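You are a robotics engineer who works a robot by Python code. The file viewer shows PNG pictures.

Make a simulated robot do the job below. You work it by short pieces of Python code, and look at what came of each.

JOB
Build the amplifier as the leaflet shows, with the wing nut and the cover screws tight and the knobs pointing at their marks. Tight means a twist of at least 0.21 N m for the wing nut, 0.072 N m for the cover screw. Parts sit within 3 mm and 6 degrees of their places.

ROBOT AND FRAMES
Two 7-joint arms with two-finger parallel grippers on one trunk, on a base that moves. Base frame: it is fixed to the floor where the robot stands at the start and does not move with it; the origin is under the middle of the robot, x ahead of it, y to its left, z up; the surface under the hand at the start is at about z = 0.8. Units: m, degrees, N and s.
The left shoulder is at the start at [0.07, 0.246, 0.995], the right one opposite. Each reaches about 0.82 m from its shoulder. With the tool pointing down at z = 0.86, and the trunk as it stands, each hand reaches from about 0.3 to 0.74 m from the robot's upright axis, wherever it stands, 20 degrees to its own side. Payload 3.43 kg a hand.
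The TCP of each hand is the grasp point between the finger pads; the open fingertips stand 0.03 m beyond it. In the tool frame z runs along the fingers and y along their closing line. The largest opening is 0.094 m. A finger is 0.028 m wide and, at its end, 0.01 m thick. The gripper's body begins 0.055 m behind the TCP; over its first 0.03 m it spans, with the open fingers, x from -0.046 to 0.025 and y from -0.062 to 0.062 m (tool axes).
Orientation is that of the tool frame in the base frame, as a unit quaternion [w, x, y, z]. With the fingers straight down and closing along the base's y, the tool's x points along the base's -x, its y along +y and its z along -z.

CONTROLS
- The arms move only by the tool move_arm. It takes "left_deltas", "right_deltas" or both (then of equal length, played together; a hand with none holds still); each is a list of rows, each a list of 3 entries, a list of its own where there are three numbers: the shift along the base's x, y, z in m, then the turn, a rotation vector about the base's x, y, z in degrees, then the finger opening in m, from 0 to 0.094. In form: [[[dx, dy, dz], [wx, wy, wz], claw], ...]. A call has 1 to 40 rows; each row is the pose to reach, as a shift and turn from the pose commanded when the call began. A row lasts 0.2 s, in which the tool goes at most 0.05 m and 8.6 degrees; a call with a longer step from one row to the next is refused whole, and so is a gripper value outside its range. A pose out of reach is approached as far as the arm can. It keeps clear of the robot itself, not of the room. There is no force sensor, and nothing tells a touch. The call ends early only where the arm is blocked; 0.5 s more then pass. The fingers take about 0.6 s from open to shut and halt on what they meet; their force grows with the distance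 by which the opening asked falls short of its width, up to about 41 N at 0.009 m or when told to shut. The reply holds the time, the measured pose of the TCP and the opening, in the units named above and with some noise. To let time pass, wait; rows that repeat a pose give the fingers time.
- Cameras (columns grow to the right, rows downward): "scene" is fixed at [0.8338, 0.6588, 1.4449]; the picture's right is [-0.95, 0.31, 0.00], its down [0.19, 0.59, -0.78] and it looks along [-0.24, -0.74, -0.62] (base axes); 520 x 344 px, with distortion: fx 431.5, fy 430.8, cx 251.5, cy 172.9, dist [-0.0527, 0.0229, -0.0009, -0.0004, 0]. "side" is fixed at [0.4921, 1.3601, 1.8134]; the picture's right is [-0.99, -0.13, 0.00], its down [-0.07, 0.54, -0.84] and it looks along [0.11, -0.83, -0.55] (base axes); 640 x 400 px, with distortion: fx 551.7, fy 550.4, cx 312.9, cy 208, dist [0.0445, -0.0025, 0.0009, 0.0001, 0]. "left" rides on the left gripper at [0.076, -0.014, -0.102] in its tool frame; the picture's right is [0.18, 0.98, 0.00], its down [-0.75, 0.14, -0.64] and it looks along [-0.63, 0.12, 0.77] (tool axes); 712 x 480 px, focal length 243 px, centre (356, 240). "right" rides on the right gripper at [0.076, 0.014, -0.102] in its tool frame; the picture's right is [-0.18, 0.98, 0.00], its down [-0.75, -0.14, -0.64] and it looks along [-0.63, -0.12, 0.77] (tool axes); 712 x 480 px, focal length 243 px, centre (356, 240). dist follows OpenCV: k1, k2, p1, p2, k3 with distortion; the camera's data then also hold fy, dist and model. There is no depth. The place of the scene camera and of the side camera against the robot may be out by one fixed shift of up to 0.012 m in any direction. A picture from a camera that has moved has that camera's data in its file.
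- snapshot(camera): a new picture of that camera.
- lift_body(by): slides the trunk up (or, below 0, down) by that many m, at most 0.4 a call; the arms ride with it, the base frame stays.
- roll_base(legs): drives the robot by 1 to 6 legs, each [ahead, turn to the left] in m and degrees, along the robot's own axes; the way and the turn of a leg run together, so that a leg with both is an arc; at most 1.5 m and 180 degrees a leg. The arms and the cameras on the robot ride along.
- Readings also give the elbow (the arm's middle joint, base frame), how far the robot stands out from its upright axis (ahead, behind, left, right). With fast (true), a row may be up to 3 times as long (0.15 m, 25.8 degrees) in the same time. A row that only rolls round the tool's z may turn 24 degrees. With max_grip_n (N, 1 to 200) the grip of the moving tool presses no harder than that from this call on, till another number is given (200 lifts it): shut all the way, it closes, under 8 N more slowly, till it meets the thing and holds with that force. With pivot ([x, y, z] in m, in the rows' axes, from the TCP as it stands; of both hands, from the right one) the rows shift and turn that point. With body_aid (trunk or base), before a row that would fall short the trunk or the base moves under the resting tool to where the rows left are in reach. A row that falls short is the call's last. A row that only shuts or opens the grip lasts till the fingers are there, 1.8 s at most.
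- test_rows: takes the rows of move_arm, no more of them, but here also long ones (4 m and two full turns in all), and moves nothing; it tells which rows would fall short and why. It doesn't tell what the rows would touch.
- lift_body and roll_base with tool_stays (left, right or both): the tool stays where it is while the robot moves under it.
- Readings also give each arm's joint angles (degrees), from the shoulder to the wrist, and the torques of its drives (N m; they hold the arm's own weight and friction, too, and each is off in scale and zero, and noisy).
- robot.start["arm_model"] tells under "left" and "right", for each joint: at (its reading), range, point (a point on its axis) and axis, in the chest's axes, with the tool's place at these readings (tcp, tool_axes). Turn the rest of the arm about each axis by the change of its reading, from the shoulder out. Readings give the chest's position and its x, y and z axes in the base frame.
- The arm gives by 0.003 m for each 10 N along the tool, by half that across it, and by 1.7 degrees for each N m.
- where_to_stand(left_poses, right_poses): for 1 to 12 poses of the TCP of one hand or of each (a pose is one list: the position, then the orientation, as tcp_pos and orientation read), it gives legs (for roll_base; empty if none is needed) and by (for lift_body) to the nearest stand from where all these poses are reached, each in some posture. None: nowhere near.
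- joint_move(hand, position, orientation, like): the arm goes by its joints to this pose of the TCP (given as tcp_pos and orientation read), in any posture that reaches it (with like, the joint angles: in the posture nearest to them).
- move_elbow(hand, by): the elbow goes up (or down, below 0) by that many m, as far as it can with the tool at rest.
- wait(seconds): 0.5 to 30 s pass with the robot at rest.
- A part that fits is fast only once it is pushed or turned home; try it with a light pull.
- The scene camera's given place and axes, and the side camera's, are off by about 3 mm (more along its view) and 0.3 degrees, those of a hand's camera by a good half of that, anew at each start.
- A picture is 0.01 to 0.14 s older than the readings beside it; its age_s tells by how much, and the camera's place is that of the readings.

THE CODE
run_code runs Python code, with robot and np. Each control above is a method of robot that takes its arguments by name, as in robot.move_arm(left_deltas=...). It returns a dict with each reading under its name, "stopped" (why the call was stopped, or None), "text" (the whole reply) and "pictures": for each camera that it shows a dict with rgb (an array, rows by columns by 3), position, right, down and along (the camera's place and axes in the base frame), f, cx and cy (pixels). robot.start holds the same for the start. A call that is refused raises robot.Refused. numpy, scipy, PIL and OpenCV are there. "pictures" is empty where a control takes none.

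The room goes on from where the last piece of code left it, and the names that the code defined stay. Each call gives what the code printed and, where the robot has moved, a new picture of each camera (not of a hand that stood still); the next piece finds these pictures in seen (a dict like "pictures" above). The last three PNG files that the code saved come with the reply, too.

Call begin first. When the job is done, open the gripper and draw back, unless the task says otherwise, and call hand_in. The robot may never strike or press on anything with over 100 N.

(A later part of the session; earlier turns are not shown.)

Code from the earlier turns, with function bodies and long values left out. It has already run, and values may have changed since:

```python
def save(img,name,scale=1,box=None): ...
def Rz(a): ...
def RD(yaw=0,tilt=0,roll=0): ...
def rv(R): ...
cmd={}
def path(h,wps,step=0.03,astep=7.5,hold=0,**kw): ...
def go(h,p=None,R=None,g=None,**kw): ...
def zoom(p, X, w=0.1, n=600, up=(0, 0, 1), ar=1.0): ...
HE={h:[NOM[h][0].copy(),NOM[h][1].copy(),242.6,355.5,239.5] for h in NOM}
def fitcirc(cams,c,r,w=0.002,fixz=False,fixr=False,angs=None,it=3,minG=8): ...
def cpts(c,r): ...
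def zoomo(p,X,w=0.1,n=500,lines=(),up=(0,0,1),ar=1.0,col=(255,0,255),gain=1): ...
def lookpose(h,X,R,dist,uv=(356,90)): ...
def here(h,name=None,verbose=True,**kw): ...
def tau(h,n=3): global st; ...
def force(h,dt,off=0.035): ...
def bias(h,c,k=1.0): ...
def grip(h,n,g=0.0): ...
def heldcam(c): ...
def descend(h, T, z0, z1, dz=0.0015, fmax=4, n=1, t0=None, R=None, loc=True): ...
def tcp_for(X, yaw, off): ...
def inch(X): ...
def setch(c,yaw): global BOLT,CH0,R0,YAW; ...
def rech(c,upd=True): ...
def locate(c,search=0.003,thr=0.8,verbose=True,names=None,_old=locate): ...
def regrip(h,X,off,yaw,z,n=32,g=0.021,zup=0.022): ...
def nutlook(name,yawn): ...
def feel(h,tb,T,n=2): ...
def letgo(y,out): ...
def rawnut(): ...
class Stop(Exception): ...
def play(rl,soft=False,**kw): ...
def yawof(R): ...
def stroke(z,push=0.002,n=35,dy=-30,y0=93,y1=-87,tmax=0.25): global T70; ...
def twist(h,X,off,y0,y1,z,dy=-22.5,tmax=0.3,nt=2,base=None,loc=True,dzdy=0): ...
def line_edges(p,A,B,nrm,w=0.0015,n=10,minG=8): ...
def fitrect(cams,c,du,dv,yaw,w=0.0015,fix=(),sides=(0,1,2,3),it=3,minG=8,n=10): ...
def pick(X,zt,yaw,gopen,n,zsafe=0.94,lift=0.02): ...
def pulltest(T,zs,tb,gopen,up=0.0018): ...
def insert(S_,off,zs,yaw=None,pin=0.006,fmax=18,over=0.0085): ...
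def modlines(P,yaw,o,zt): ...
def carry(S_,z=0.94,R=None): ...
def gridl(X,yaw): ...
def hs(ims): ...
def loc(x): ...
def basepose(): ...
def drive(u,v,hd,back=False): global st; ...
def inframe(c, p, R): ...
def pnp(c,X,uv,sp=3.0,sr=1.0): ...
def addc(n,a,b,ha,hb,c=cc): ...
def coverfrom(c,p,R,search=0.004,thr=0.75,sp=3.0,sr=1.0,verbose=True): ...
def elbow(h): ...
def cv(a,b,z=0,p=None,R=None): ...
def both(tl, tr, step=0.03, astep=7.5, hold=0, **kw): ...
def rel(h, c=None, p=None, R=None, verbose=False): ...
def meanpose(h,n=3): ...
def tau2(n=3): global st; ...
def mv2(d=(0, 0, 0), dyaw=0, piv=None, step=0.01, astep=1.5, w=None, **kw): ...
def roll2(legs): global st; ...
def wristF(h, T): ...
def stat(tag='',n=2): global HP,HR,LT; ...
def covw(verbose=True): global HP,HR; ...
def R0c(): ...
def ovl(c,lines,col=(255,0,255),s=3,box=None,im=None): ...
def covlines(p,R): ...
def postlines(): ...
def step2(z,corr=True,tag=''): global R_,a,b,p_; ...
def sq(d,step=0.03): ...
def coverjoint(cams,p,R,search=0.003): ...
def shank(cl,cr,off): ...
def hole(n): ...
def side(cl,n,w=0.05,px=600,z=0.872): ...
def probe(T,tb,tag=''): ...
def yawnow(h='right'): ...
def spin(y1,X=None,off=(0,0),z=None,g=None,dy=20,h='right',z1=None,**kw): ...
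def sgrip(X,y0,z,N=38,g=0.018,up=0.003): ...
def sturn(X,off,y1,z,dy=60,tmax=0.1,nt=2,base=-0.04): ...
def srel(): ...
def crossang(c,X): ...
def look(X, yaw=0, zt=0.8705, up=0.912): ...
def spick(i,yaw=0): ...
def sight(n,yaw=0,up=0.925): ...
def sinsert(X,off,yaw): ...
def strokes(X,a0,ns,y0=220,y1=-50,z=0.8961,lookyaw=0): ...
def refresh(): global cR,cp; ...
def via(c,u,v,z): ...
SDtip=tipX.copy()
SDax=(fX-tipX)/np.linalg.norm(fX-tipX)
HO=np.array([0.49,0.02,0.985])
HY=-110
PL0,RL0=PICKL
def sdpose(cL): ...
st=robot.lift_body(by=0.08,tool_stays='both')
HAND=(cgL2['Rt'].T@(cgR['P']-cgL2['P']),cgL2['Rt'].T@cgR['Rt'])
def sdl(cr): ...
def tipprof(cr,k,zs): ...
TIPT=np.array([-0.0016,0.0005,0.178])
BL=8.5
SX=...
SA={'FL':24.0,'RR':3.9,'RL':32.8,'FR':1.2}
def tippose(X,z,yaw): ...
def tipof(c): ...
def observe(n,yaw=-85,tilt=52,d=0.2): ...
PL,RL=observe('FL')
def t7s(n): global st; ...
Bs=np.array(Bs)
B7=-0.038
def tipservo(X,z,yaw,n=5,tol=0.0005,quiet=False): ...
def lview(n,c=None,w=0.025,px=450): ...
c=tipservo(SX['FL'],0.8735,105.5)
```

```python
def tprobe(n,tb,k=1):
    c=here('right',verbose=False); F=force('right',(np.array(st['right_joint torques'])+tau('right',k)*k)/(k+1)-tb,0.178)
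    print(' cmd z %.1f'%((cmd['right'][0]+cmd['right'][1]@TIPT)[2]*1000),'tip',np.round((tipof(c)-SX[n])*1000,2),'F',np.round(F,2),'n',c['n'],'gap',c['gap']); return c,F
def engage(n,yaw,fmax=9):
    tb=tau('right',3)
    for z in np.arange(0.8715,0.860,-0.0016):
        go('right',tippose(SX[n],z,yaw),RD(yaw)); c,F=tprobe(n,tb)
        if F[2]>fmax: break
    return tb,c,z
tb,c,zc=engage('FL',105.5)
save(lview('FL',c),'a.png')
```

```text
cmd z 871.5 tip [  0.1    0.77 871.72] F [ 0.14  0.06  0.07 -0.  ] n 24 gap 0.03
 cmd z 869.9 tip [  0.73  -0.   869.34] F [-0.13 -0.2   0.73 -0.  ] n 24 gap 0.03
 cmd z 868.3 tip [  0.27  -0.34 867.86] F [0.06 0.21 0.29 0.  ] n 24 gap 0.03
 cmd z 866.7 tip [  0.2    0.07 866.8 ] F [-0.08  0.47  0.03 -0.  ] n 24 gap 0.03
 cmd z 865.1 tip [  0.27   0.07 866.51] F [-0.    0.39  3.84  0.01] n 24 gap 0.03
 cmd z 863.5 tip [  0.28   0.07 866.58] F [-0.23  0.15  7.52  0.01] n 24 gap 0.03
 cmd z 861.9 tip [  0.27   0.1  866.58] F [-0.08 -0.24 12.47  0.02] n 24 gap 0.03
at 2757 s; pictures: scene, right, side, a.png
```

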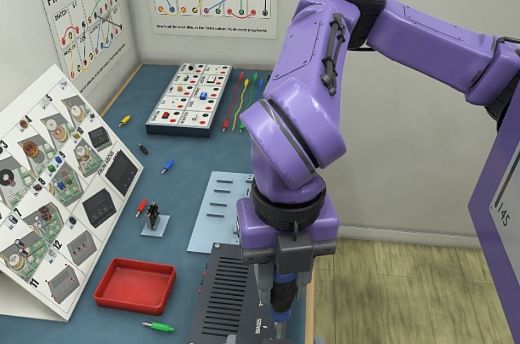

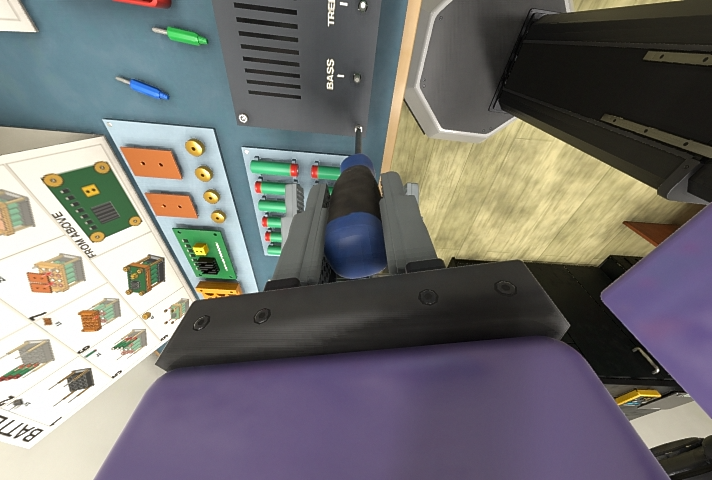

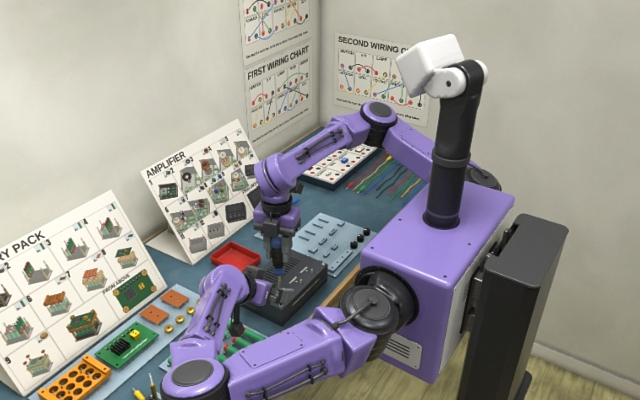

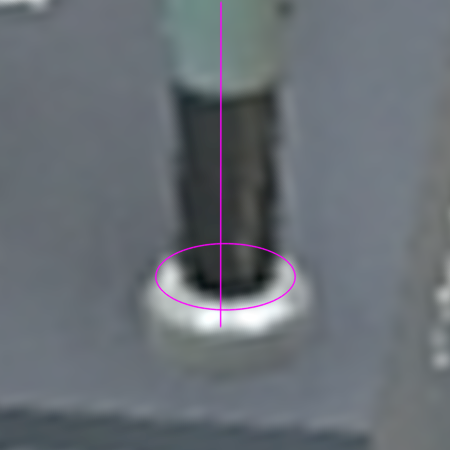

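```python
def tighten(n,zc,tb,dy=10,tmax=0.125,ymin=-50,k=6,nmax=12):
    log=[]
    for i in range(nmax):
        y=yawnow()-dy
        if y<ymin: break
        go('right',tippose(SX[n],zc,y),RD(y)); t=t7s(k)-B7
        c=here('right',verbose=False); F=force('right',np.array(st['right_joint torques'])-tb,0.178)
        print('yaw %.1f true %.1f'%(y,yawof(c['Rt'])),'t7 %.3f'%t.mean(),np.round(t,2),'tip',np.round((tipof(c)-SX[n])*1000,2),'F',np.round(F[:3],1),'gap',c['gap'])
        log.append((y,t.mean()))
        if t.mean()>tmax or t[:2].mean()>tmax+0.07 or tipof(c)[2]>0.8678: break
    return log
lg=tighten('FL',zc,tb,nmax=8)
```

```text
yaw 95.5 true 95.3 t7 0.004 [ 0.02  0.02 -0.02 -0.01  0.04  0.01 -0.02] tip [  0.61   0.41 866.3 ] F [-0.3 -0.1  9.8] gap 0.03
yaw 85.5 true 85.1 t7 -0.001 [ 0.06  0.02 -0.   -0.04 -0.02 -0.   -0.01] tip [  0.81   0.46 866.49] F [ 0.  -0.1 10.5] gap 0.03
yaw 75.5 true 75.2 t7 -0.006 [ 0.03  0.03 -0.04 -0.01 -0.03 -0.01 -0.  ] tip [  1.2    0.5  866.52] F [-0.3 -0.1 10.8] gap 0.03
yaw 65.5 true 65.2 t7 -0.011 [ 0.05 -0.02  0.01 -0.01 -0.04 -0.02 -0.03] tip [  1.64   0.48 866.23] F [-0.3 -0.1  9.9] gap 0.03
yaw 55.5 true 55.4 t7 -0.003 [-0.02 -0.08  0.05  0.01  0.02 -0.01  0.02] tip [  1.78   0.24 866.61] F [-0.6 -0.3 10.1] gap 0.03
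yaw 45.5 true 45.2 t7 0.002 [ 0.04 -0.01 -0.02  0.02 -0.01  0.02 -0.01] tip [  2.23  -0.01 866.38] F [-0.7 -0.1 11.5] gap 0.03
yaw 35.5 true 35.3 t7 0.002 [ 0.06 -0.   -0.   -0.03  0.01 -0.02  0.01] tip [  1.95  -0.35 866.64] F [ 0.3 -0.5  8.3] gap 0.03
yaw 25.5 true 25.2 t7 0.015 [ 0.06 -0.02 -0.02  0.01  0.05  0.03  0.01] tip [  2.06  -0.8  866.56] F [-0.2 -0.7 11.5] gap 0.03
at 2793 s; pictures: scene, right, side
```

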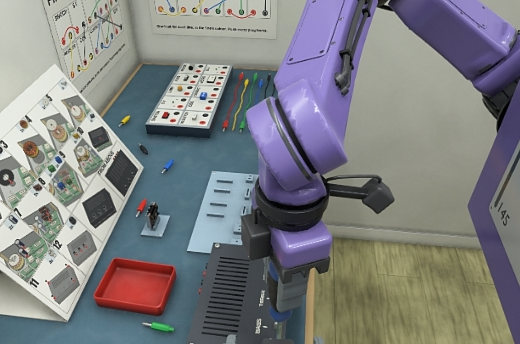

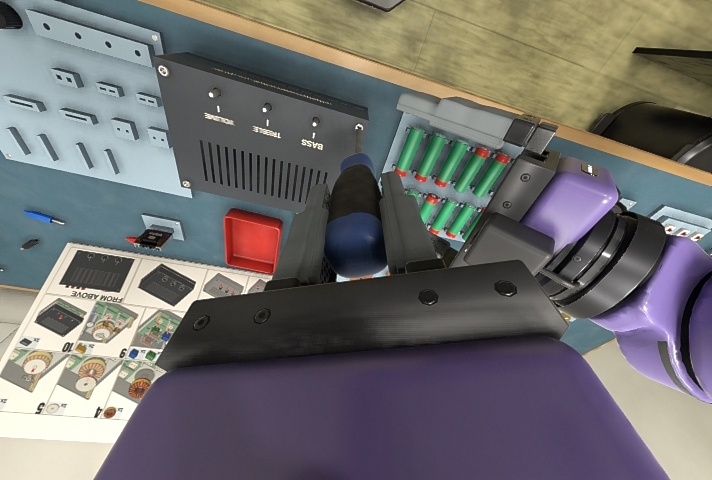

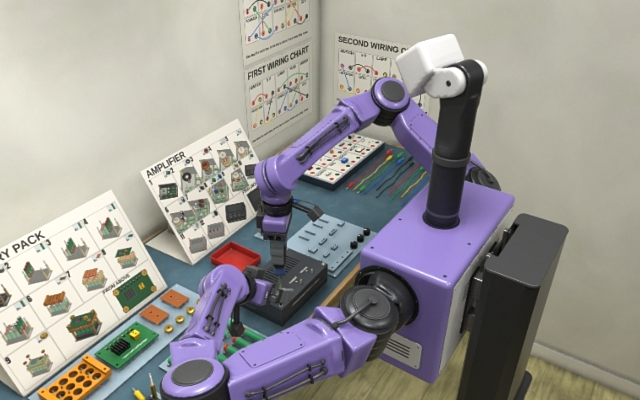

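```python
def tighten(n,zc,tb,dy=10,tmax=0.125,ymin=-55,k=2,nmax=12):
    log=[]
    for i in range(nmax):
        y=yawnow()-dy
        if y<ymin: break
        t0=st['t']; go('right',tippose(SX[n],zc,y),RD(y),astep=8.4); dt=st['t']-t0; t=t7s(k)-B7
        c=here('right',verbose=False); F=force('right',np.array(st['right_joint torques'])-tb,0.178)
        print('yaw %.1f true %.1f'%(y,yawof(c['Rt'])),'dt %.1f'%dt,np.round(t,2),'tip',np.round((tipof(c)-SX[n])*1000,2),'F',np.round(F[:3],1),'gap',c['gap'])
        log.append((y,t))
        if np.mean([l[1][0] for l in log[-2:]])>tmax or t[0]>tmax+0.07 or tipof(c)[2]>0.8678: break
    return log
lg=tighten('FL',zc,tb,nmax=8,dy=8)
save(hs([lview('FL',here('right',verbose=False))]),'a.png')
```

```text
yaw 17.5 true 17.1 dt 0.7 [0.03 0.01 0.01] tip [  1.69  -1.03 866.75] F [-0.3 -0.4 11.3] gap 0.03
yaw 9.5 true 9.3 dt 0.6 [0.09 0.06 0.02] tip [  1.43  -1.1  866.69] F [-0.8 -1.3 10.9] gap 0.03
yaw 1.5 true 1.2 dt 0.6 [0.13 0.1  0.06] tip [  1.11  -1.21 866.65] F [-1.2 -1.5 11.4] gap 0.03
yaw -6.5 true -6.8 dt 0.6 [0.14 0.08 0.05] tip [  0.83  -1.24 866.83] F [-1.7 -1.3 11.4] gap 0.03
at 2803 s; pictures: scene, right, side, a.png
```

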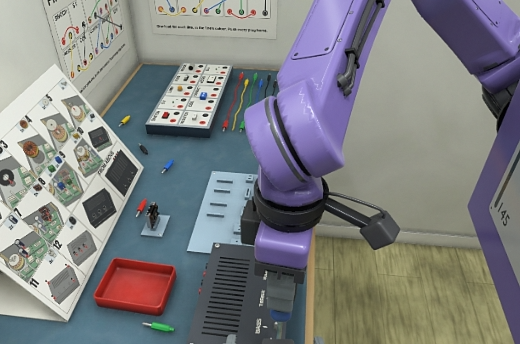

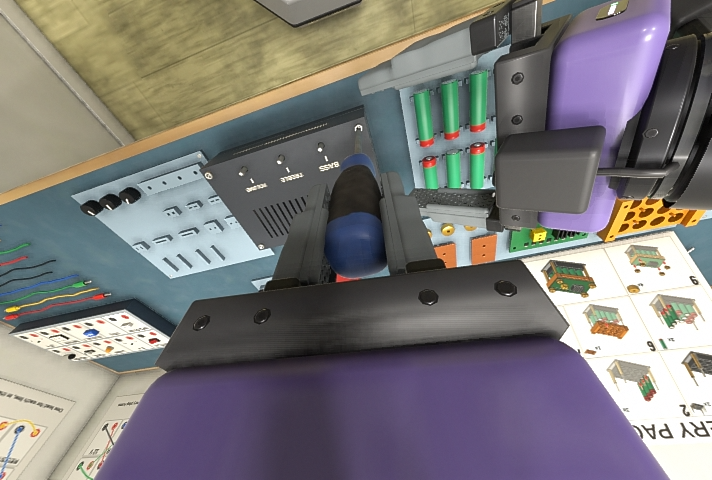

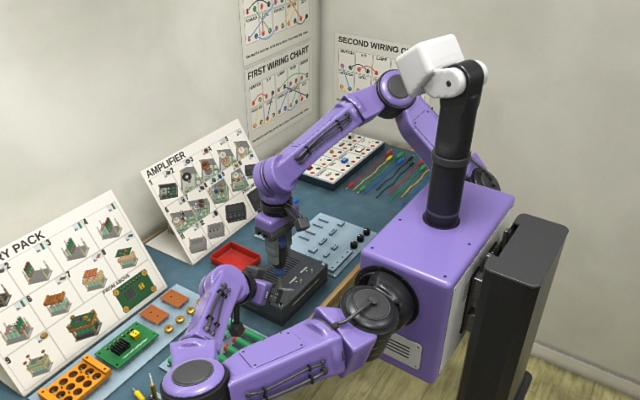

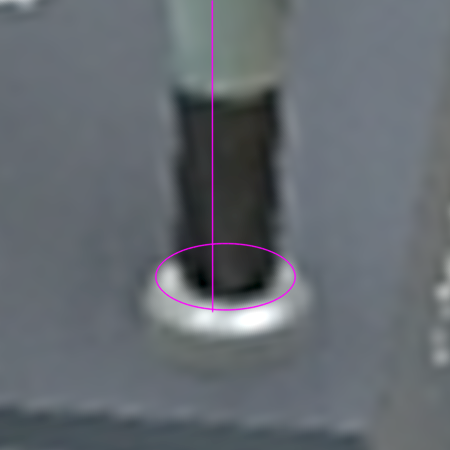

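```python
lg=tighten('FL',zc,tb,nmax=1,dy=5,k=4)
def disengage(n):
    y=yawnow(); go('right',tippose(SX[n],(cmd['right'][0]+cmd['right'][1]@TIPT)[2]+0.002,y+1.5),RD(y+1.5)); go('right',tippose(SX[n],0.875,y+1.5),step=0.004); go('right',tippose(SX[n],0.915,y+1.5),step=0.015); return y
yFL=disengage('FL'); print(yFL,(yFL+BL)%90)
def lcross(n,yaw=-90):
    X=SX[n]; P=np.array([X[0],X[1],0.912])-Rz(yaw)@np.array([-0.075,-0.0136,0])
    go('left',[cmd['left'][0][0],cmd['left'][0][1],0.97]); go('left',[P[0],P[1],0.97],RD(yaw)); go('left',P)
    c=here('left',verbose=False); r=fitcirc([c],[X[0],X[1],0.8698],0.0039,w=0.0012,fixz=True); Xh=r[0][:3]/1000
    ang=crossang(c,Xh); print(n,'head',r,'n',c['n'],'cross %.1f (%.0f)'%ang)
    go('left',[P[0],P[1],0.97]); return Xh,ang[0],zoom(c,Xh,0.016,300,up=(1,0,0))
go('right',tippose([0.50,0.30],0.93,0),RD(0))
Xh,a,im=lcross('FL',yaw=-20); save(im,'a.png')
```

```text
yaw -11.5 true -11.8 dt 0.7 [0.01 0.06 0.02 0.02 0.03] tip [  0.99  -1.34 866.42] F [-1.4 -0.6 11.6] gap 0.03
-11.499999999999941 87.00000000000006
FL head (array([477.61, 639.42, 869.8 ,   3.79]), 62, 60) n 36 cross 1.8 (33)
at 2817 s; pictures: scene, right, left, side, a.png
```

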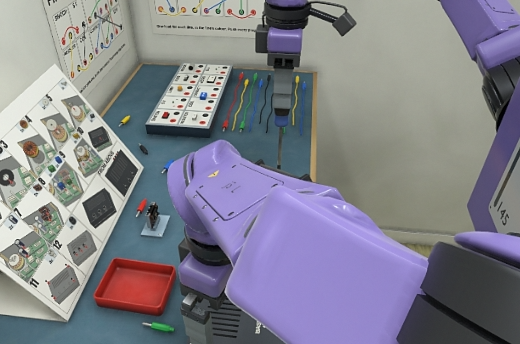

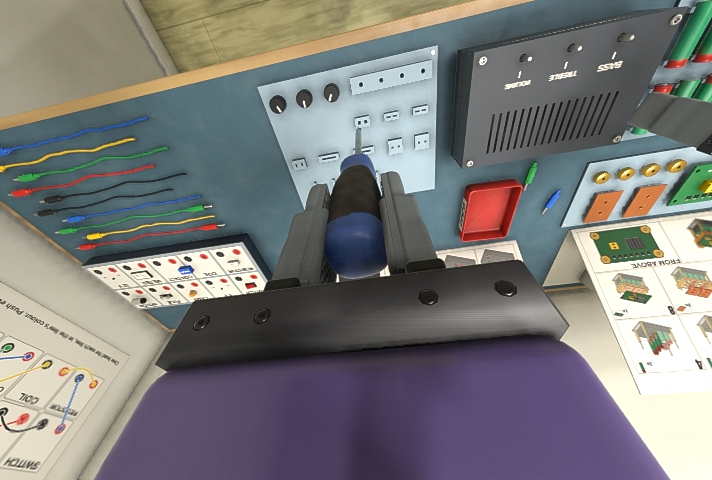

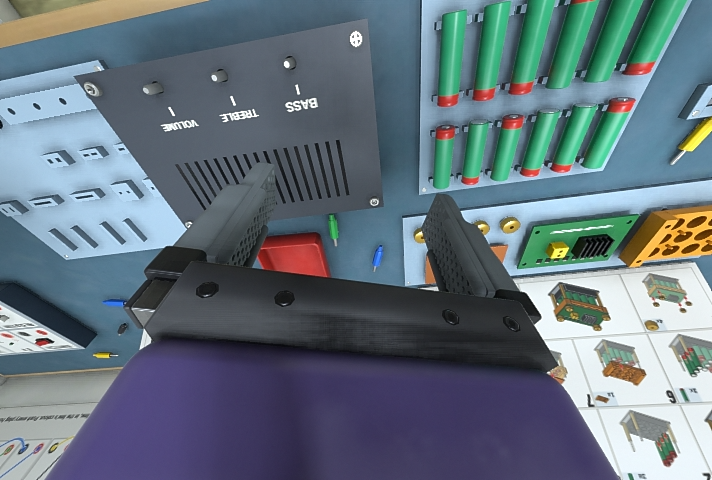

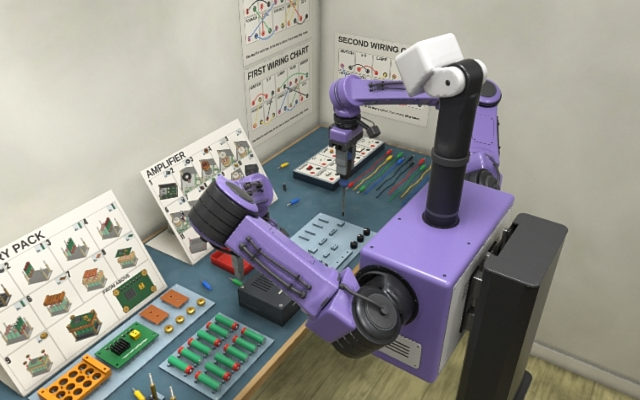

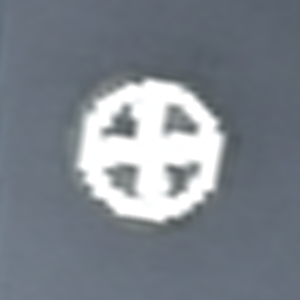

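```python
SX['FL']=np.array([0.4778,0.6396,0]); SA['FL']=a
path('left',[([0.48,0.80,0.99],RD(-60,20),None),(PL-RL[:,2]*0.05,RL,None),(PL,RL,None)])
y0=SA['FL']-BL+90
go('right',tippose(SX['FL'],0.93,y0),RD(y0)); go('right',tippose(SX['FL'],0.885,y0))
c=tipservo(SX['FL'],0.879,y0,n=2,quiet=True); c=tipservo(SX['FL'],0.8735,y0)
tb,c,zc=engage('FL',y0)
lg=tighten('FL',zc,tb,nmax=3,dy=6,k=4,tmax=0.13)
```

```text
tip e [ 0.    0.39 -0.45] n 23 rot [ 0.18  0.08 -0.35]
 cmd z 871.5 tip [  0.61  -0.08 871.13] F [-0.14 -0.15  0.74  0.01] n 23 gap 0.0297
 cmd z 869.9 tip [ -0.08   0.11 869.5 ] F [-0.21 -0.32  1.07  0.01] n 23 gap 0.0297
 cmd z 868.3 tip [  0.16   0.31 868.84] F [-0.   -0.05  0.05  0.01] n 23 gap 0.0297
 cmd z 866.7 tip [  0.58   1.01 866.73] F [0.55 0.71 0.3  0.03] n 23 gap 0.0297
 cmd z 865.1 tip [  0.47   0.8  866.31] F [-0.24  1.23  3.64  0.05] n 23 gap 0.0297
 cmd z 863.5 tip [  0.36   0.6  866.29] F [-0.24  1.31  5.75  0.03] n 23 gap 0.0297
 cmd z 861.9 tip [  0.36   0.53 866.31] F [-0.39  0.82  9.53  0.01] n 23 gap 0.0297
yaw 77.3 true 77.1 dt 0.8 [0.12 0.04 0.03 0.04 0.04] tip [  0.41   0.45 866.43] F [-0.3  1.2  7.2] gap 0.0297
yaw 71.3 true 71.1 dt 0.7 [0.15 0.07 0.03 0.01 0.03] tip [  0.61   0.32 866.2 ] F [-0.5  1.2  7. ] gap 0.0297
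at 2847 s; pictures: scene, right, left, side
```

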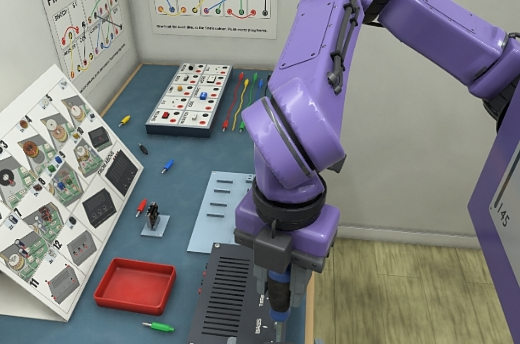

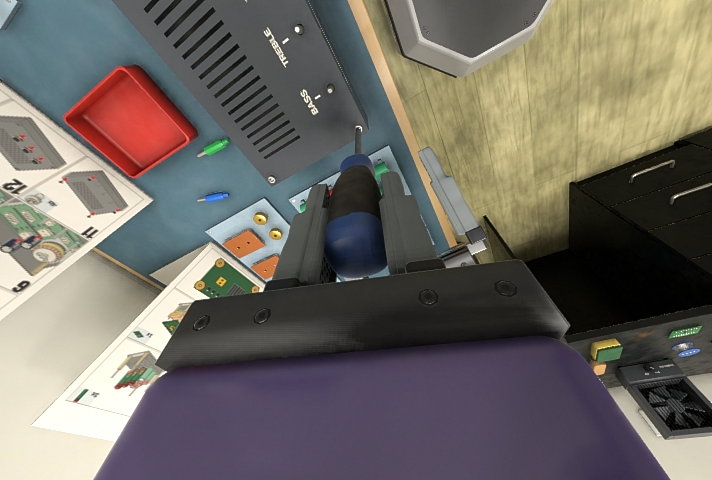

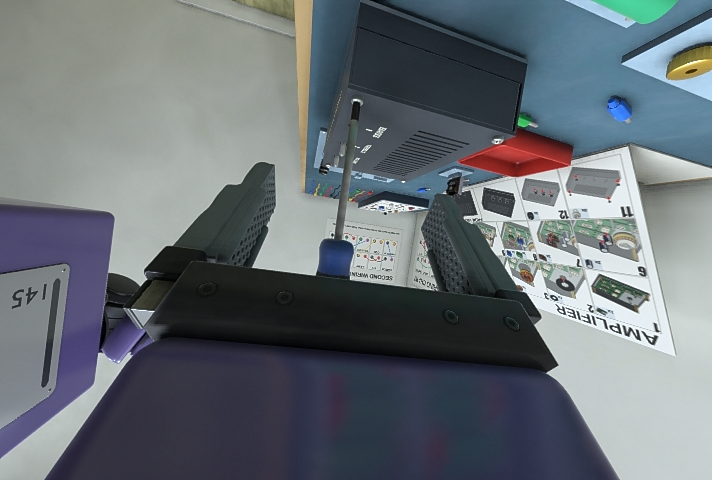

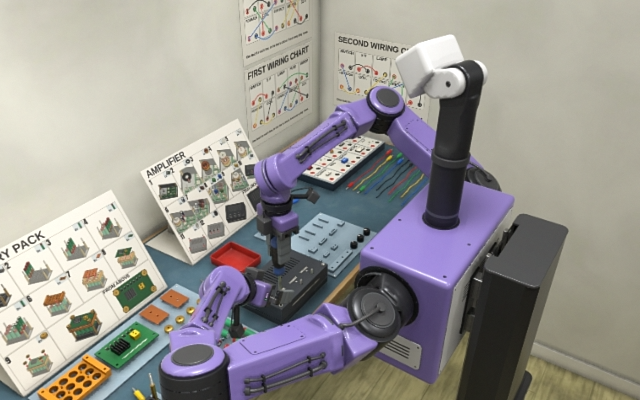

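```python
yFL=disengage('FL'); ENDY={'FL':yFL}
go('left',PL-RL[:,2]*0.10+[0,0.02,0.02])
def start(n,ybase=90):
    y0=(SA[n]-BL-ybase+45)%90+ybase-45
    go('right',tippose(SX[n],0.915,y0),RD(y0)); go('right',tippose(SX[n],0.885,y0))
    c=tipservo(SX[n],0.879,y0,n=2,quiet=True); c=tipservo(SX[n],0.8735,y0)
    return engage(n,y0,fmax=10)
tb,c,zc=start('RR',110)
```

```text
tip e [ 0.37  0.54 -1.02] n 22 rot [-0.08  0.12 -0.37]
  tip e [ 0.63  0.64 -0.43] n 21 rot [-0.08  0.09 -0.36]
  tip e [-0.1   0.42  0.5 ] n 22 rot [-0.11  0.09 -0.38]
 cmd z 871.5 tip [  0.13   0.39 871.5 ] F [ 0.05  0.07  0.07 -0.03] n 22 gap 0.0297
 cmd z 869.9 tip [  0.3    0.45 870.04] F [ 0.13  0.18  0.08 -0.03] n 23 gap 0.0297
 cmd z 868.3 tip [  0.61   0.41 868.85] F [ 0.04  0.08  0.77 -0.01] n 22 gap 0.0297
 cmd z 866.7 tip [  0.13   0.18 867.09] F [ 0.04 -0.02  0.37 -0.03] n 21 gap 0.0297
 cmd z 865.1 tip [  0.14   0.26 866.91] F [ 0.43 -0.15  4.64 -0.06] n 22 gap 0.0297
 cmd z 863.5 tip [  0.19   0.31 867.03] F [ 0.15 -0.41  8.57  0.01] n 21 gap 0.0302
 cmd z 861.9 tip [  0.15   0.5  866.73] F [-0.06 -0.77 12.64 -0.01] n 22 gap 0.0302
at 2873 s; pictures: scene, right, left, side
```

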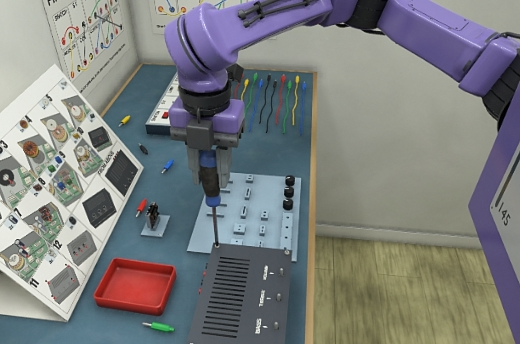

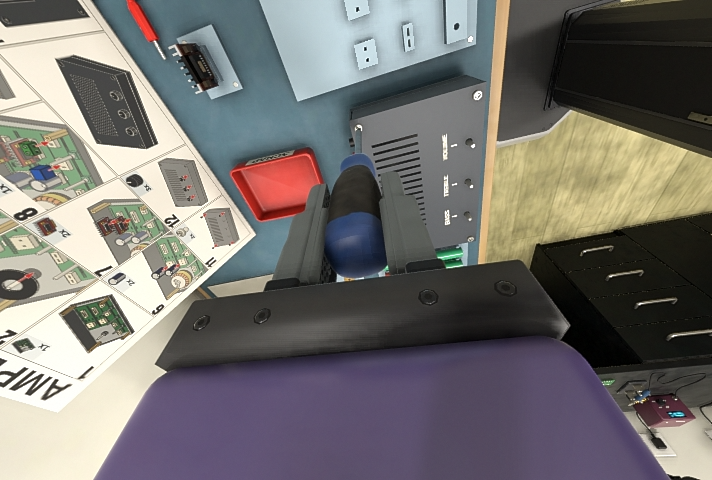

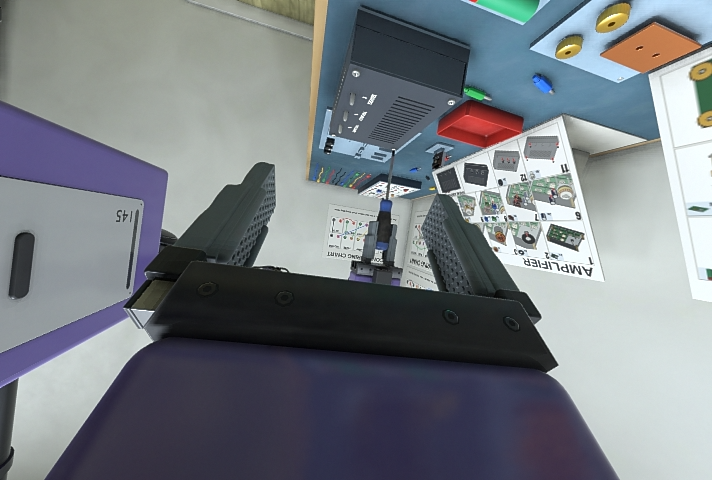

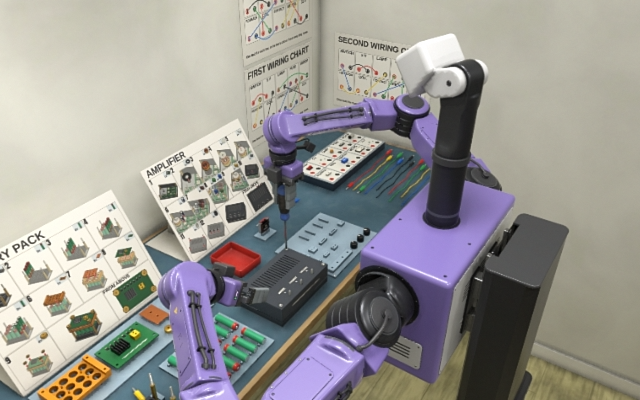

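```python
def tighten(n,zc,tb,dy=8,tmax=0.125,ymin=-55,k=2,nmax=20):
    log=[]
    for i in range(nmax):
        y=yawnow()-dy
        if y<ymin: print('end of stroke'); break
        t0=st['t']; go('right',tippose(SX[n],zc,y),RD(y),astep=8.4); t=t7s(k)-B7
        c=here('right',verbose=False); F=force('right',np.array(st['right_joint torques'])-tb,0.178)
        print('yaw %.1f true %.1f'%(y,yawof(c['Rt'])),np.round(t,2),'tip',np.round((tipof(c)-SX[n])*1000,2),'F',np.round(F[:3],1),'gap',c['gap'])
        log.append((y,t)); f=[l[1][0] for l in log]
        if (len(f)>=3 and np.mean(f[-3:])>tmax) or (len(f)>=2 and np.mean(f[-2:])>tmax+0.03) or t[0]>0.21 or tipof(c)[2]>0.8683: break
    return log
lg=tighten('RR',zc,tb)
```

```text
yaw 77.4 true 77.1 [ 0.07  0.01 -0.02] tip [  0.68   0.79 866.99] F [ 0.3 -0.5 12.5] gap 0.0302
yaw 69.4 true 69.0 [ 0.14  0.03 -0.01] tip [  0.74   0.63 866.77] F [ 0.4  0.2 12. ] gap 0.0302
yaw 61.4 true 61.3 [0.07 0.06 0.05] tip [  0.89   0.45 866.61] F [ 0.4 -0.4 10.4] gap 0.0302
yaw 53.4 true 53.3 [0.09 0.07 0.01] tip [  1.58   0.63 866.47] F [-0.4 -1.3 11.1] gap 0.0302
yaw 45.4 true 45.3 [0.14 0.12 0.07] tip [  1.58   0.24 866.77] F [ 0.6 -0.9 11. ] gap 0.03
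yaw 37.4 true 37.2 [0.11 0.05 0.05] tip [  1.68  -0.06 866.59] F [ 0.4 -1.6 10.7] gap 0.0298
yaw 29.4 true 29.3 [ 0.19  0.08 -0.  ] tip [  1.22  -0.34 866.64] F [ 0.3 -1.7 12.7] gap 0.0299
at 2889 s; pictures: scene, right, side
```

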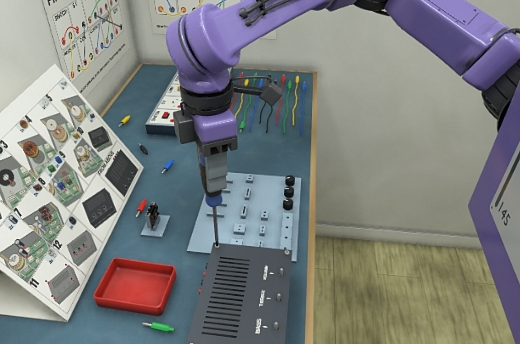

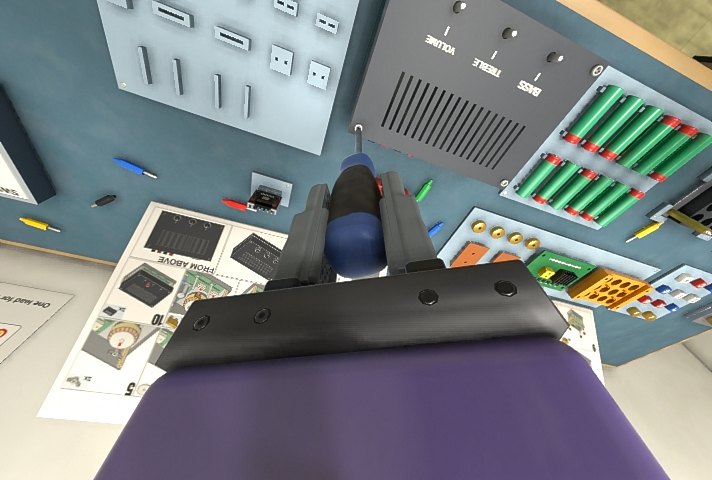

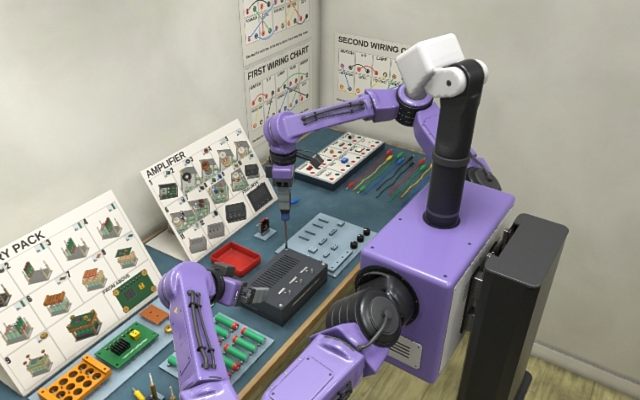

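```python
ENDY['RR']=disengage('RR'); LG={'RR':lg}
tb,c,zc=start('RL',110)
if tipof(c)[2]<0.8675: LG['RL']=tighten('RL',zc,tb)
```

```text
tip e [-0.27  0.45 -1.14] n 21 rot [-0.11 -0.11 -0.24]
  tip e [-0.36  0.55 -1.15] n 21 rot [-0.11 -0.11 -0.23]
  tip e [ 0.2  -0.35  0.85] n 22 rot [-0.14 -0.11 -0.25]
 cmd z 871.5 tip [  0.29  -0.08 871.83] F [0.05 0.13 0.17 0.  ] n 22 gap 0.0298
 cmd z 869.9 tip [ -0.47   0.95 870.67] F [0.01 0.12 0.17 0.01] n 21 gap 0.0298
 cmd z 868.3 tip [ -0.19   0.34 869.15] F [-0.    0.12  0.13  0.03] n 20 gap 0.0298
 cmd z 866.7 tip [  0.27   1.1  868.35] F [0.1  0.7  1.43 0.03] n 21 gap 0.0298
 cmd z 865.1 tip [  0.18   1.38 866.82] F [-0.44  0.62  1.33  0.03] n 20 gap 0.0298
 cmd z 863.5 tip [  0.08   1.13 866.31] F [0.18 1.   4.96 0.03] n 20 gap 0.0298
 cmd z 861.9 tip [  0.14   0.96 866.78] F [-0.1   0.11  9.03  0.03] n 20 gap 0.0298
 cmd z 860.3 tip [  0.13   0.95 866.8 ] F [-0.03  0.05 10.92 -0.01] n 20 gap 0.0298
yaw 106.3 true 106.1 [0.16 0.09 0.02] tip [  0.41   1.09 866.68] F [ 0.3 -0.  10.7] gap 0.0298
yaw 98.3 true 98.2 [0.11 0.03 0.04] tip [  0.53   1.18 866.32] F [-0.2  0.5 12.8] gap 0.0298
yaw 90.3 true 90.2 [0.18 0.1  0.03] tip [  0.69   1.09 866.33] F [-0.2  0.5 12.8] gap 0.0298
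at 2920 s; pictures: scene, right, side
```

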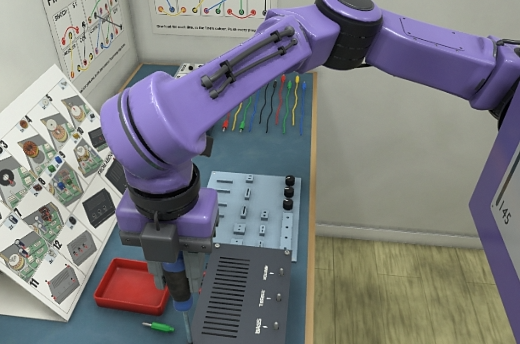

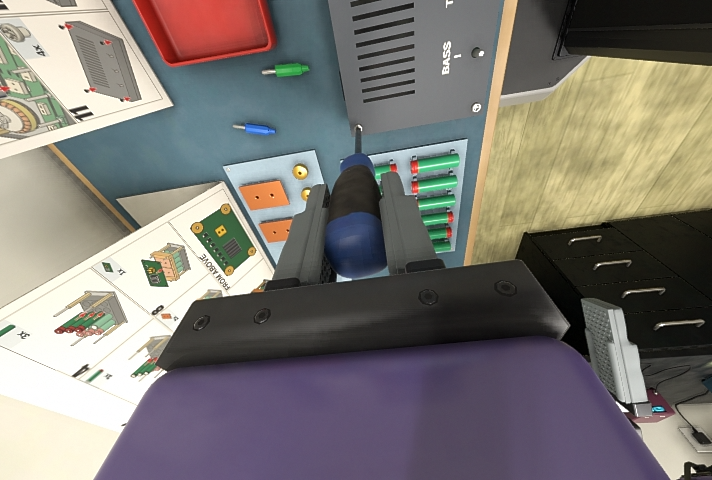

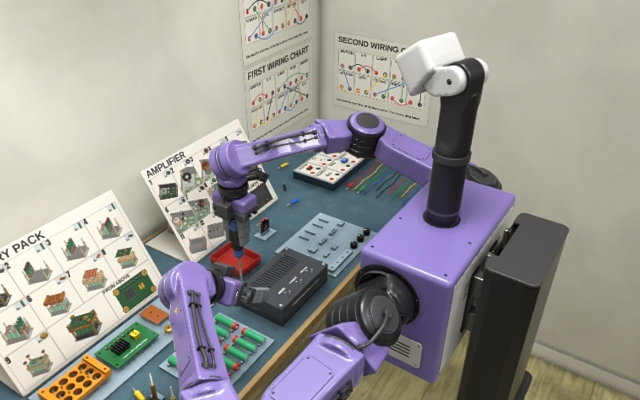

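```python
ENDY['RL']=disengage('RL')
tb,c,zc=start('FR',110)
if tipof(c)[2]<0.8675: LG['FR']=tighten('FR',zc,tb)
```

```text
tip e [-0.28 -0.21  0.54] n 10 rot [-0.16  0.08 -0.2 ]
 cmd z 871.5 tip [ -1.15  -0.22 871.49] F [-0.12  0.03 -0.08  0.01] n 9 gap 0.0298
 cmd z 869.9 tip [ -0.17  -0.26 870.87] F [ 0.06  0.19 -0.5  -0.02] n 9 gap 0.0298
 cmd z 868.3 tip [ -0.65   0.04 869.46] F [0.17 0.22 0.88 0.01] n 9 gap 0.0298
 cmd z 866.7 tip [  0.08   0.38 867.2 ] F [ 1.2   0.46  0.4  -0.01] n 9 gap 0.0298
 cmd z 865.1 tip [  0.03   0.24 866.8 ] F [ 0.55 -0.11  5.39 -0.01] n 10 gap 0.0298
 cmd z 863.5 tip [  0.01   0.26 866.73] F [ 0.54  0.18  9.54 -0.02] n 10 gap 0.0298
 cmd z 861.9 tip [  0.01   0.26 866.73] F [ 0.19  0.12 12.39  0.01] n 10 gap 0.0298
yaw 74.7 true 74.3 [ 0.03 -0.03 -0.04] tip [ -0.29   0.06 867.36] F [ 0.9  0.  11.9] gap 0.0298
yaw 66.7 true 66.4 [0.01 0.01 0.04] tip [ -0.36   0.   867.02] F [ 1.  -0.4 12. ] gap 0.0298
yaw 58.7 true 58.4 [-0.02 -0.03  0.01] tip [ -0.45   0.15 867.03] F [ 0.6 -0.8 12.5] gap 0.0298
yaw 50.7 true 50.3 [-0.   -0.05  0.02] tip [ -0.77  -0.08 866.85] F [ 1.  -0.5 12.3] gap 0.0298
yaw 42.7 true 42.5 [ 0.01 -0.04 -0.01] tip [ -0.73   0.1  866.73] F [ 0.3 -0.5 13. ] gap 0.0298
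yaw 34.7 true 34.4 [ 0.06 -0.04 -0.03] tip [ -0.57   0.26 866.71] F [ 0.6 -0.4 12.1] gap 0.0298
yaw 26.7 true 26.4 [0.08 0.01 0.03] tip [ -0.75   0.2  866.67] F [ 0.6 -1.1 13.6] gap 0.0298
yaw 18.7 true 18.5 [-0.04  0.04 -0.04] tip [ -0.6    0.37 866.71] F [-0.2 -0.7 13.5] gap 0.0298
yaw 10.7 true 10.5 [-0.   -0.02  0.04] tip [ -0.4    0.39 866.73] F [ 0.  -1.2 14. ] gap 0.0298
yaw 2.7 true 2.5 [0.06 0.06 0.04] tip [ -0.29   0.49 866.6 ] F [-0.3 -1.5 13.6] gap 0.0298
yaw -5.3 true -5.4 [ 0.03  0.04 -0.02] tip [ -0.52   0.6  866.58] F [ 0.3 -0.7 13.6] gap 0.0298
yaw -13.3 true -13.3 [0.09 0.12 0.06] tip [ -0.39   0.62 866.61] F [-0.8 -0.9 13.2] gap 0.0298
yaw -21.3 true -21.2 [0.1  0.09 0.03] tip [ -0.49   0.94 866.63] F [-0.5 -1.5 13.2] gap 0.0298
yaw -29.3 true -29.3 [0.18 0.06 0.01] tip [ -0.19   1.02 866.53] F [ 0.2 -0.7 11.7] gap 0.0298
yaw -37.3 true -37.2 [0.2  0.04 0.02] tip [ -0.22   1.1  866.49] F [ 0.4 -0.5 14.1] gap 0.0298
at 2974 s; pictures: scene, right, side
```

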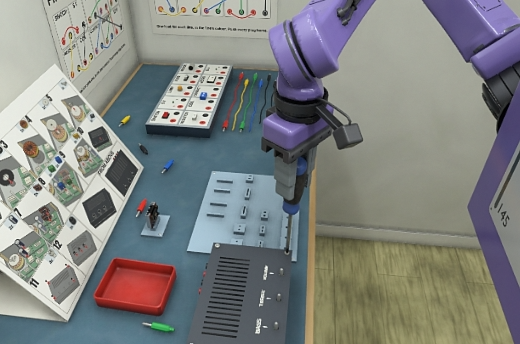

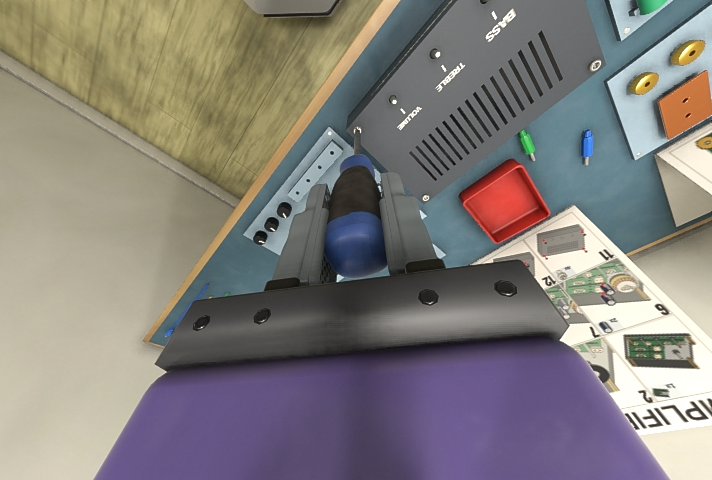

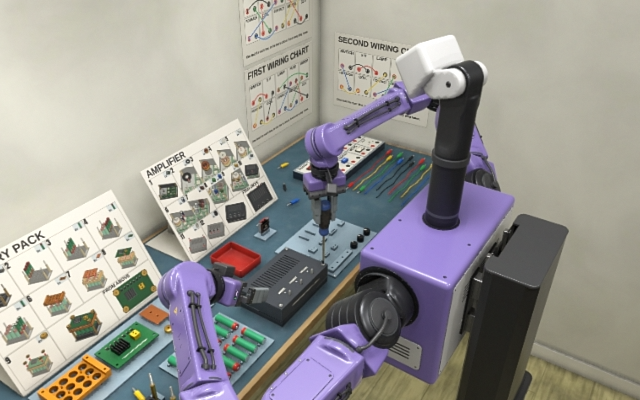

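```python
ENDY['FR']=disengage('FR'); print({k:round((v+BL)%90,1) for k,v in ENDY.items()})
go('right',tippose([0.50,0.20],0.93,0),RD(0))
ims=[]
go('left',[0.50,0.76,0.99],RD(-40,10))
for n,y in (('FL',-20),('RL',-90),('RR',-110),('FR',-45)):
    try:
        Xh,a,im=lcross(n,yaw=y); SA[n]=a; ims.append(im)
    except Stop: print('skip',n)
save(hs(ims),'a.png')
```

```text
{'FL': 79.8, 'RR': 37.9, 'RL': 8.8, 'FR': 61.2}
FL head (array([477.58, 639.47, 869.8 ,   3.79]), 62, 60) n 35 cross 85.9 (36)
RL head (array([599.8 , 637.6 , 869.8 ,   4.14]), 62, 60) n 19 cross 6.0 (4)
STOPPED None ['left hand out of reach, approached as far as the arm can: row 6 (row 6: joint 2 at its end (1 is at the shoulder); short by 0.009 m and 1.0 degrees)']
skip RR
FR head (array([474.41, 447.7 , 869.8 ,   3.8 ]), 62, 60) n 12 cross 67.7 (36)
at 2999 s; pictures: scene, right, left, side, a.png
```

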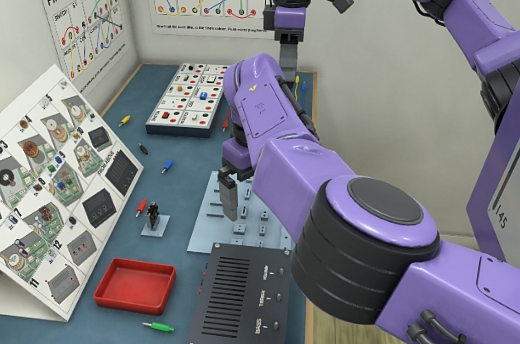

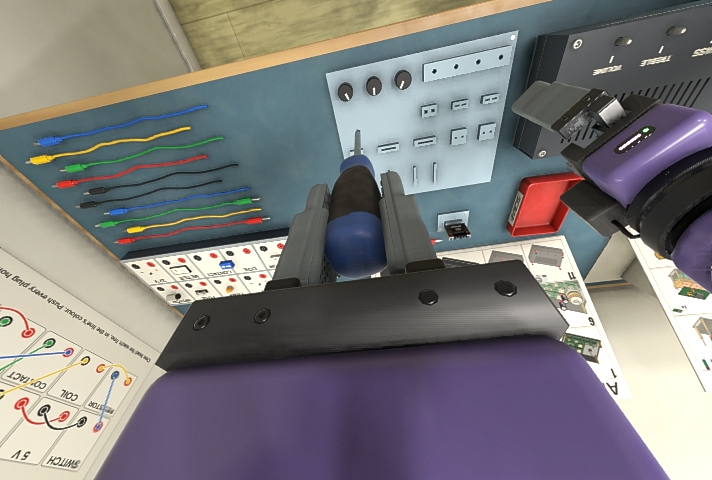

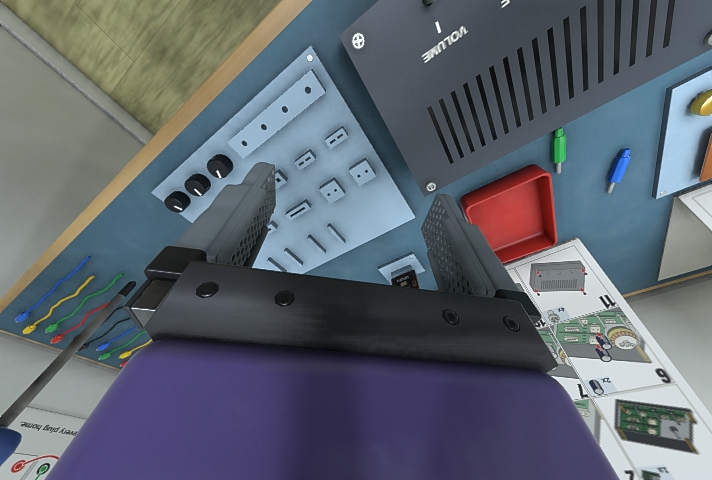

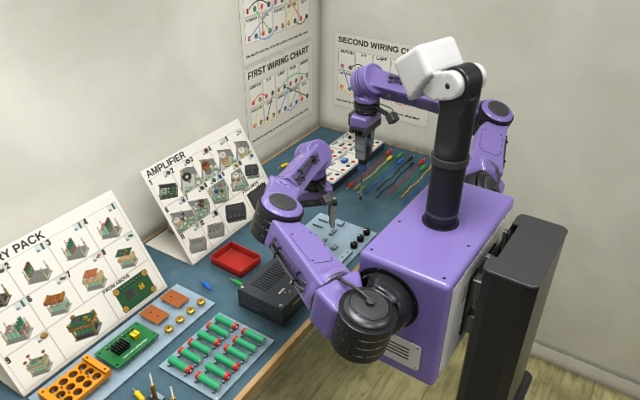

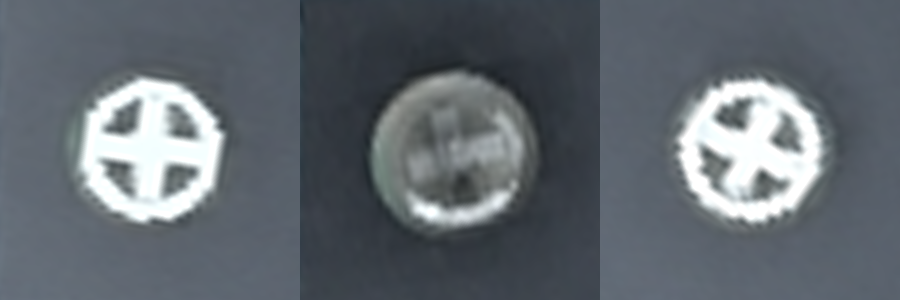

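```python
go('left',[0.50,0.62,1.05],RD(-30,5))
u0,v0,h0=basepose(); Q=Rz(h0); B=np.array([u0,v0,0])
go('left',B+Q@[0.43,0.27,1.06],RD(h0-20,10))
go('right',B+Q@[0.47,-0.04,1.125],RD(h0+28))
print(elbow('left'),st['left_joint angles'],elbow('right'),st['chest position'])
roll2([[0,-58.5-h0],[0.135,0]])
for h in ('left','right'):
    c=meanpose(h); bias(h,c)
print(cmd['left'][0],cmd['right'][0])
RLh=RD(HY,86); back=-RLh[:,2]
go('left',[0.53,0.14,1.04],RD(-100,35),astep=5); print(st['left_joint angles'],elbow('left'))
go('left',[0.52,0.11,1.02],RD(-105,65),astep=5); print(st['left_joint angles'],elbow('left'))
```

```text
[0.2672 1.1078 1.1914] [120.5, 73.8, 76.0, 124.8, -44.6, -109.0, 65.7] [0.3665 0.2583 1.3036] [0.3246, 0.5055, 1.1425]
None []
base [  0.149   0.479 -59.5  ]
[0.5983 0.2474 1.0582] [0.353  0.0558 1.1231]
[108.9, 65.9, 80.0, 126.1, -73.1, -69.0, 41.4] [0.6863 0.5551 1.185 ]
[93.1, 73.5, 78.8, 130.2, -118.0, -24.3, 38.7] [0.6863 0.5891 1.1411]
at 3017 s; pictures: scene, right, left, side
```

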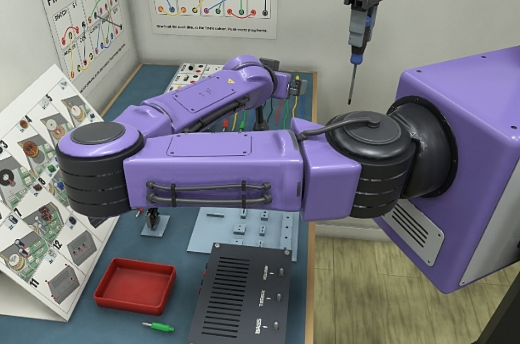

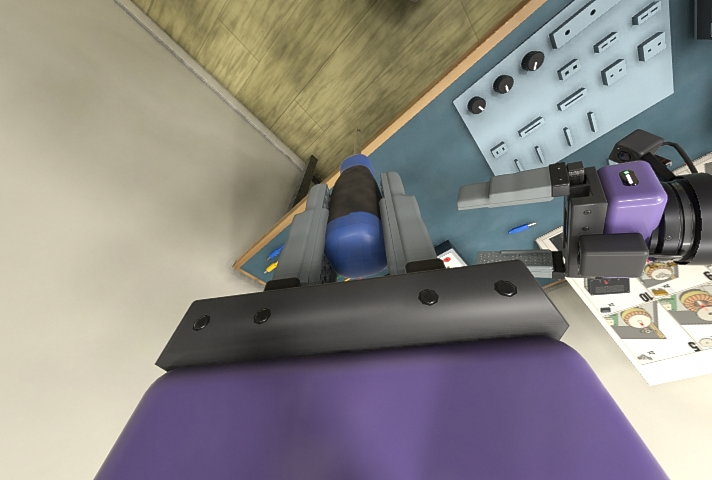

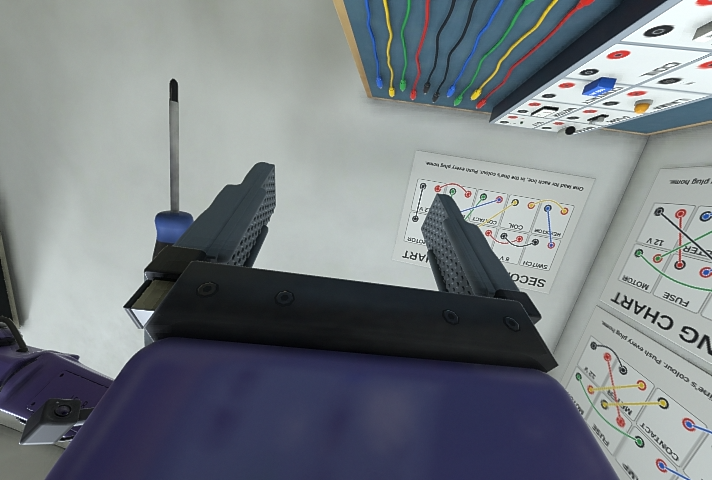

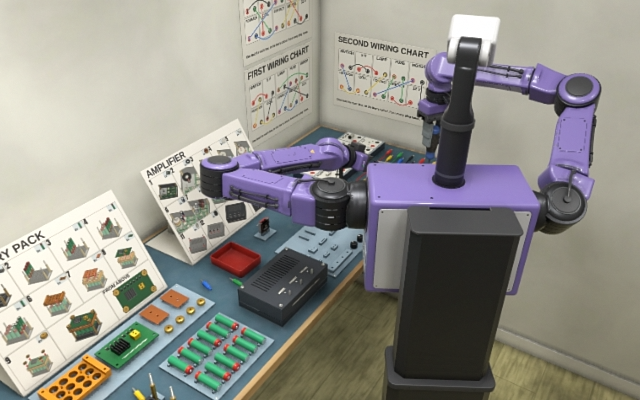

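```python
HO2=HO+[0,0,0.005]
go('left',HO2+back*0.07,RLh,0.056,astep=5); print(st['left_joint angles'],elbow('left'))
PRh=HO2+RLh@HAND[0]; RRh=RLh@HAND[1]; print(PRh,rv(RRh@RD(-20).T))
go('right',[PRh[0]-0.03,PRh[1]-0.02,1.10],RRh); go('right',PRh,RRh,step=0.015)
for h in ('left','right'):
    c=meanpose(h,4); bias(h,c)
go('right',PRh,RRh); go('left',HO2+back*0.035,RLh,step=0.012)
cl=meanpose('left',4); cr=meanpose('right',4); print(np.round(cl['Rt'].T@(cr['P']-cl['P'])*1000,2),np.round(HAND[0]*1000,2))
im=ovl(cl,[np.array([cl['P']+cl['Rt']@(RL0.T@(SDtip+SDax*s-PL0)+[0,0,0.035]) for s in (0,0.2)])],s=2); save(im[:650,350:1100],'a.png')
```

```text
[39.2, 66.0, 121.8, 121.7, -165.1, -0.7, 51.4] [0.6683 0.5865 1.0434]
[ 0.4825 -0.0001  1.0461] [0.2296 0.3087 0.2694]
[-59.03   0.21  53.13] [-57.43  -0.21  17.49]
at 3031 s; pictures: scene, right, left, side, a.png
```

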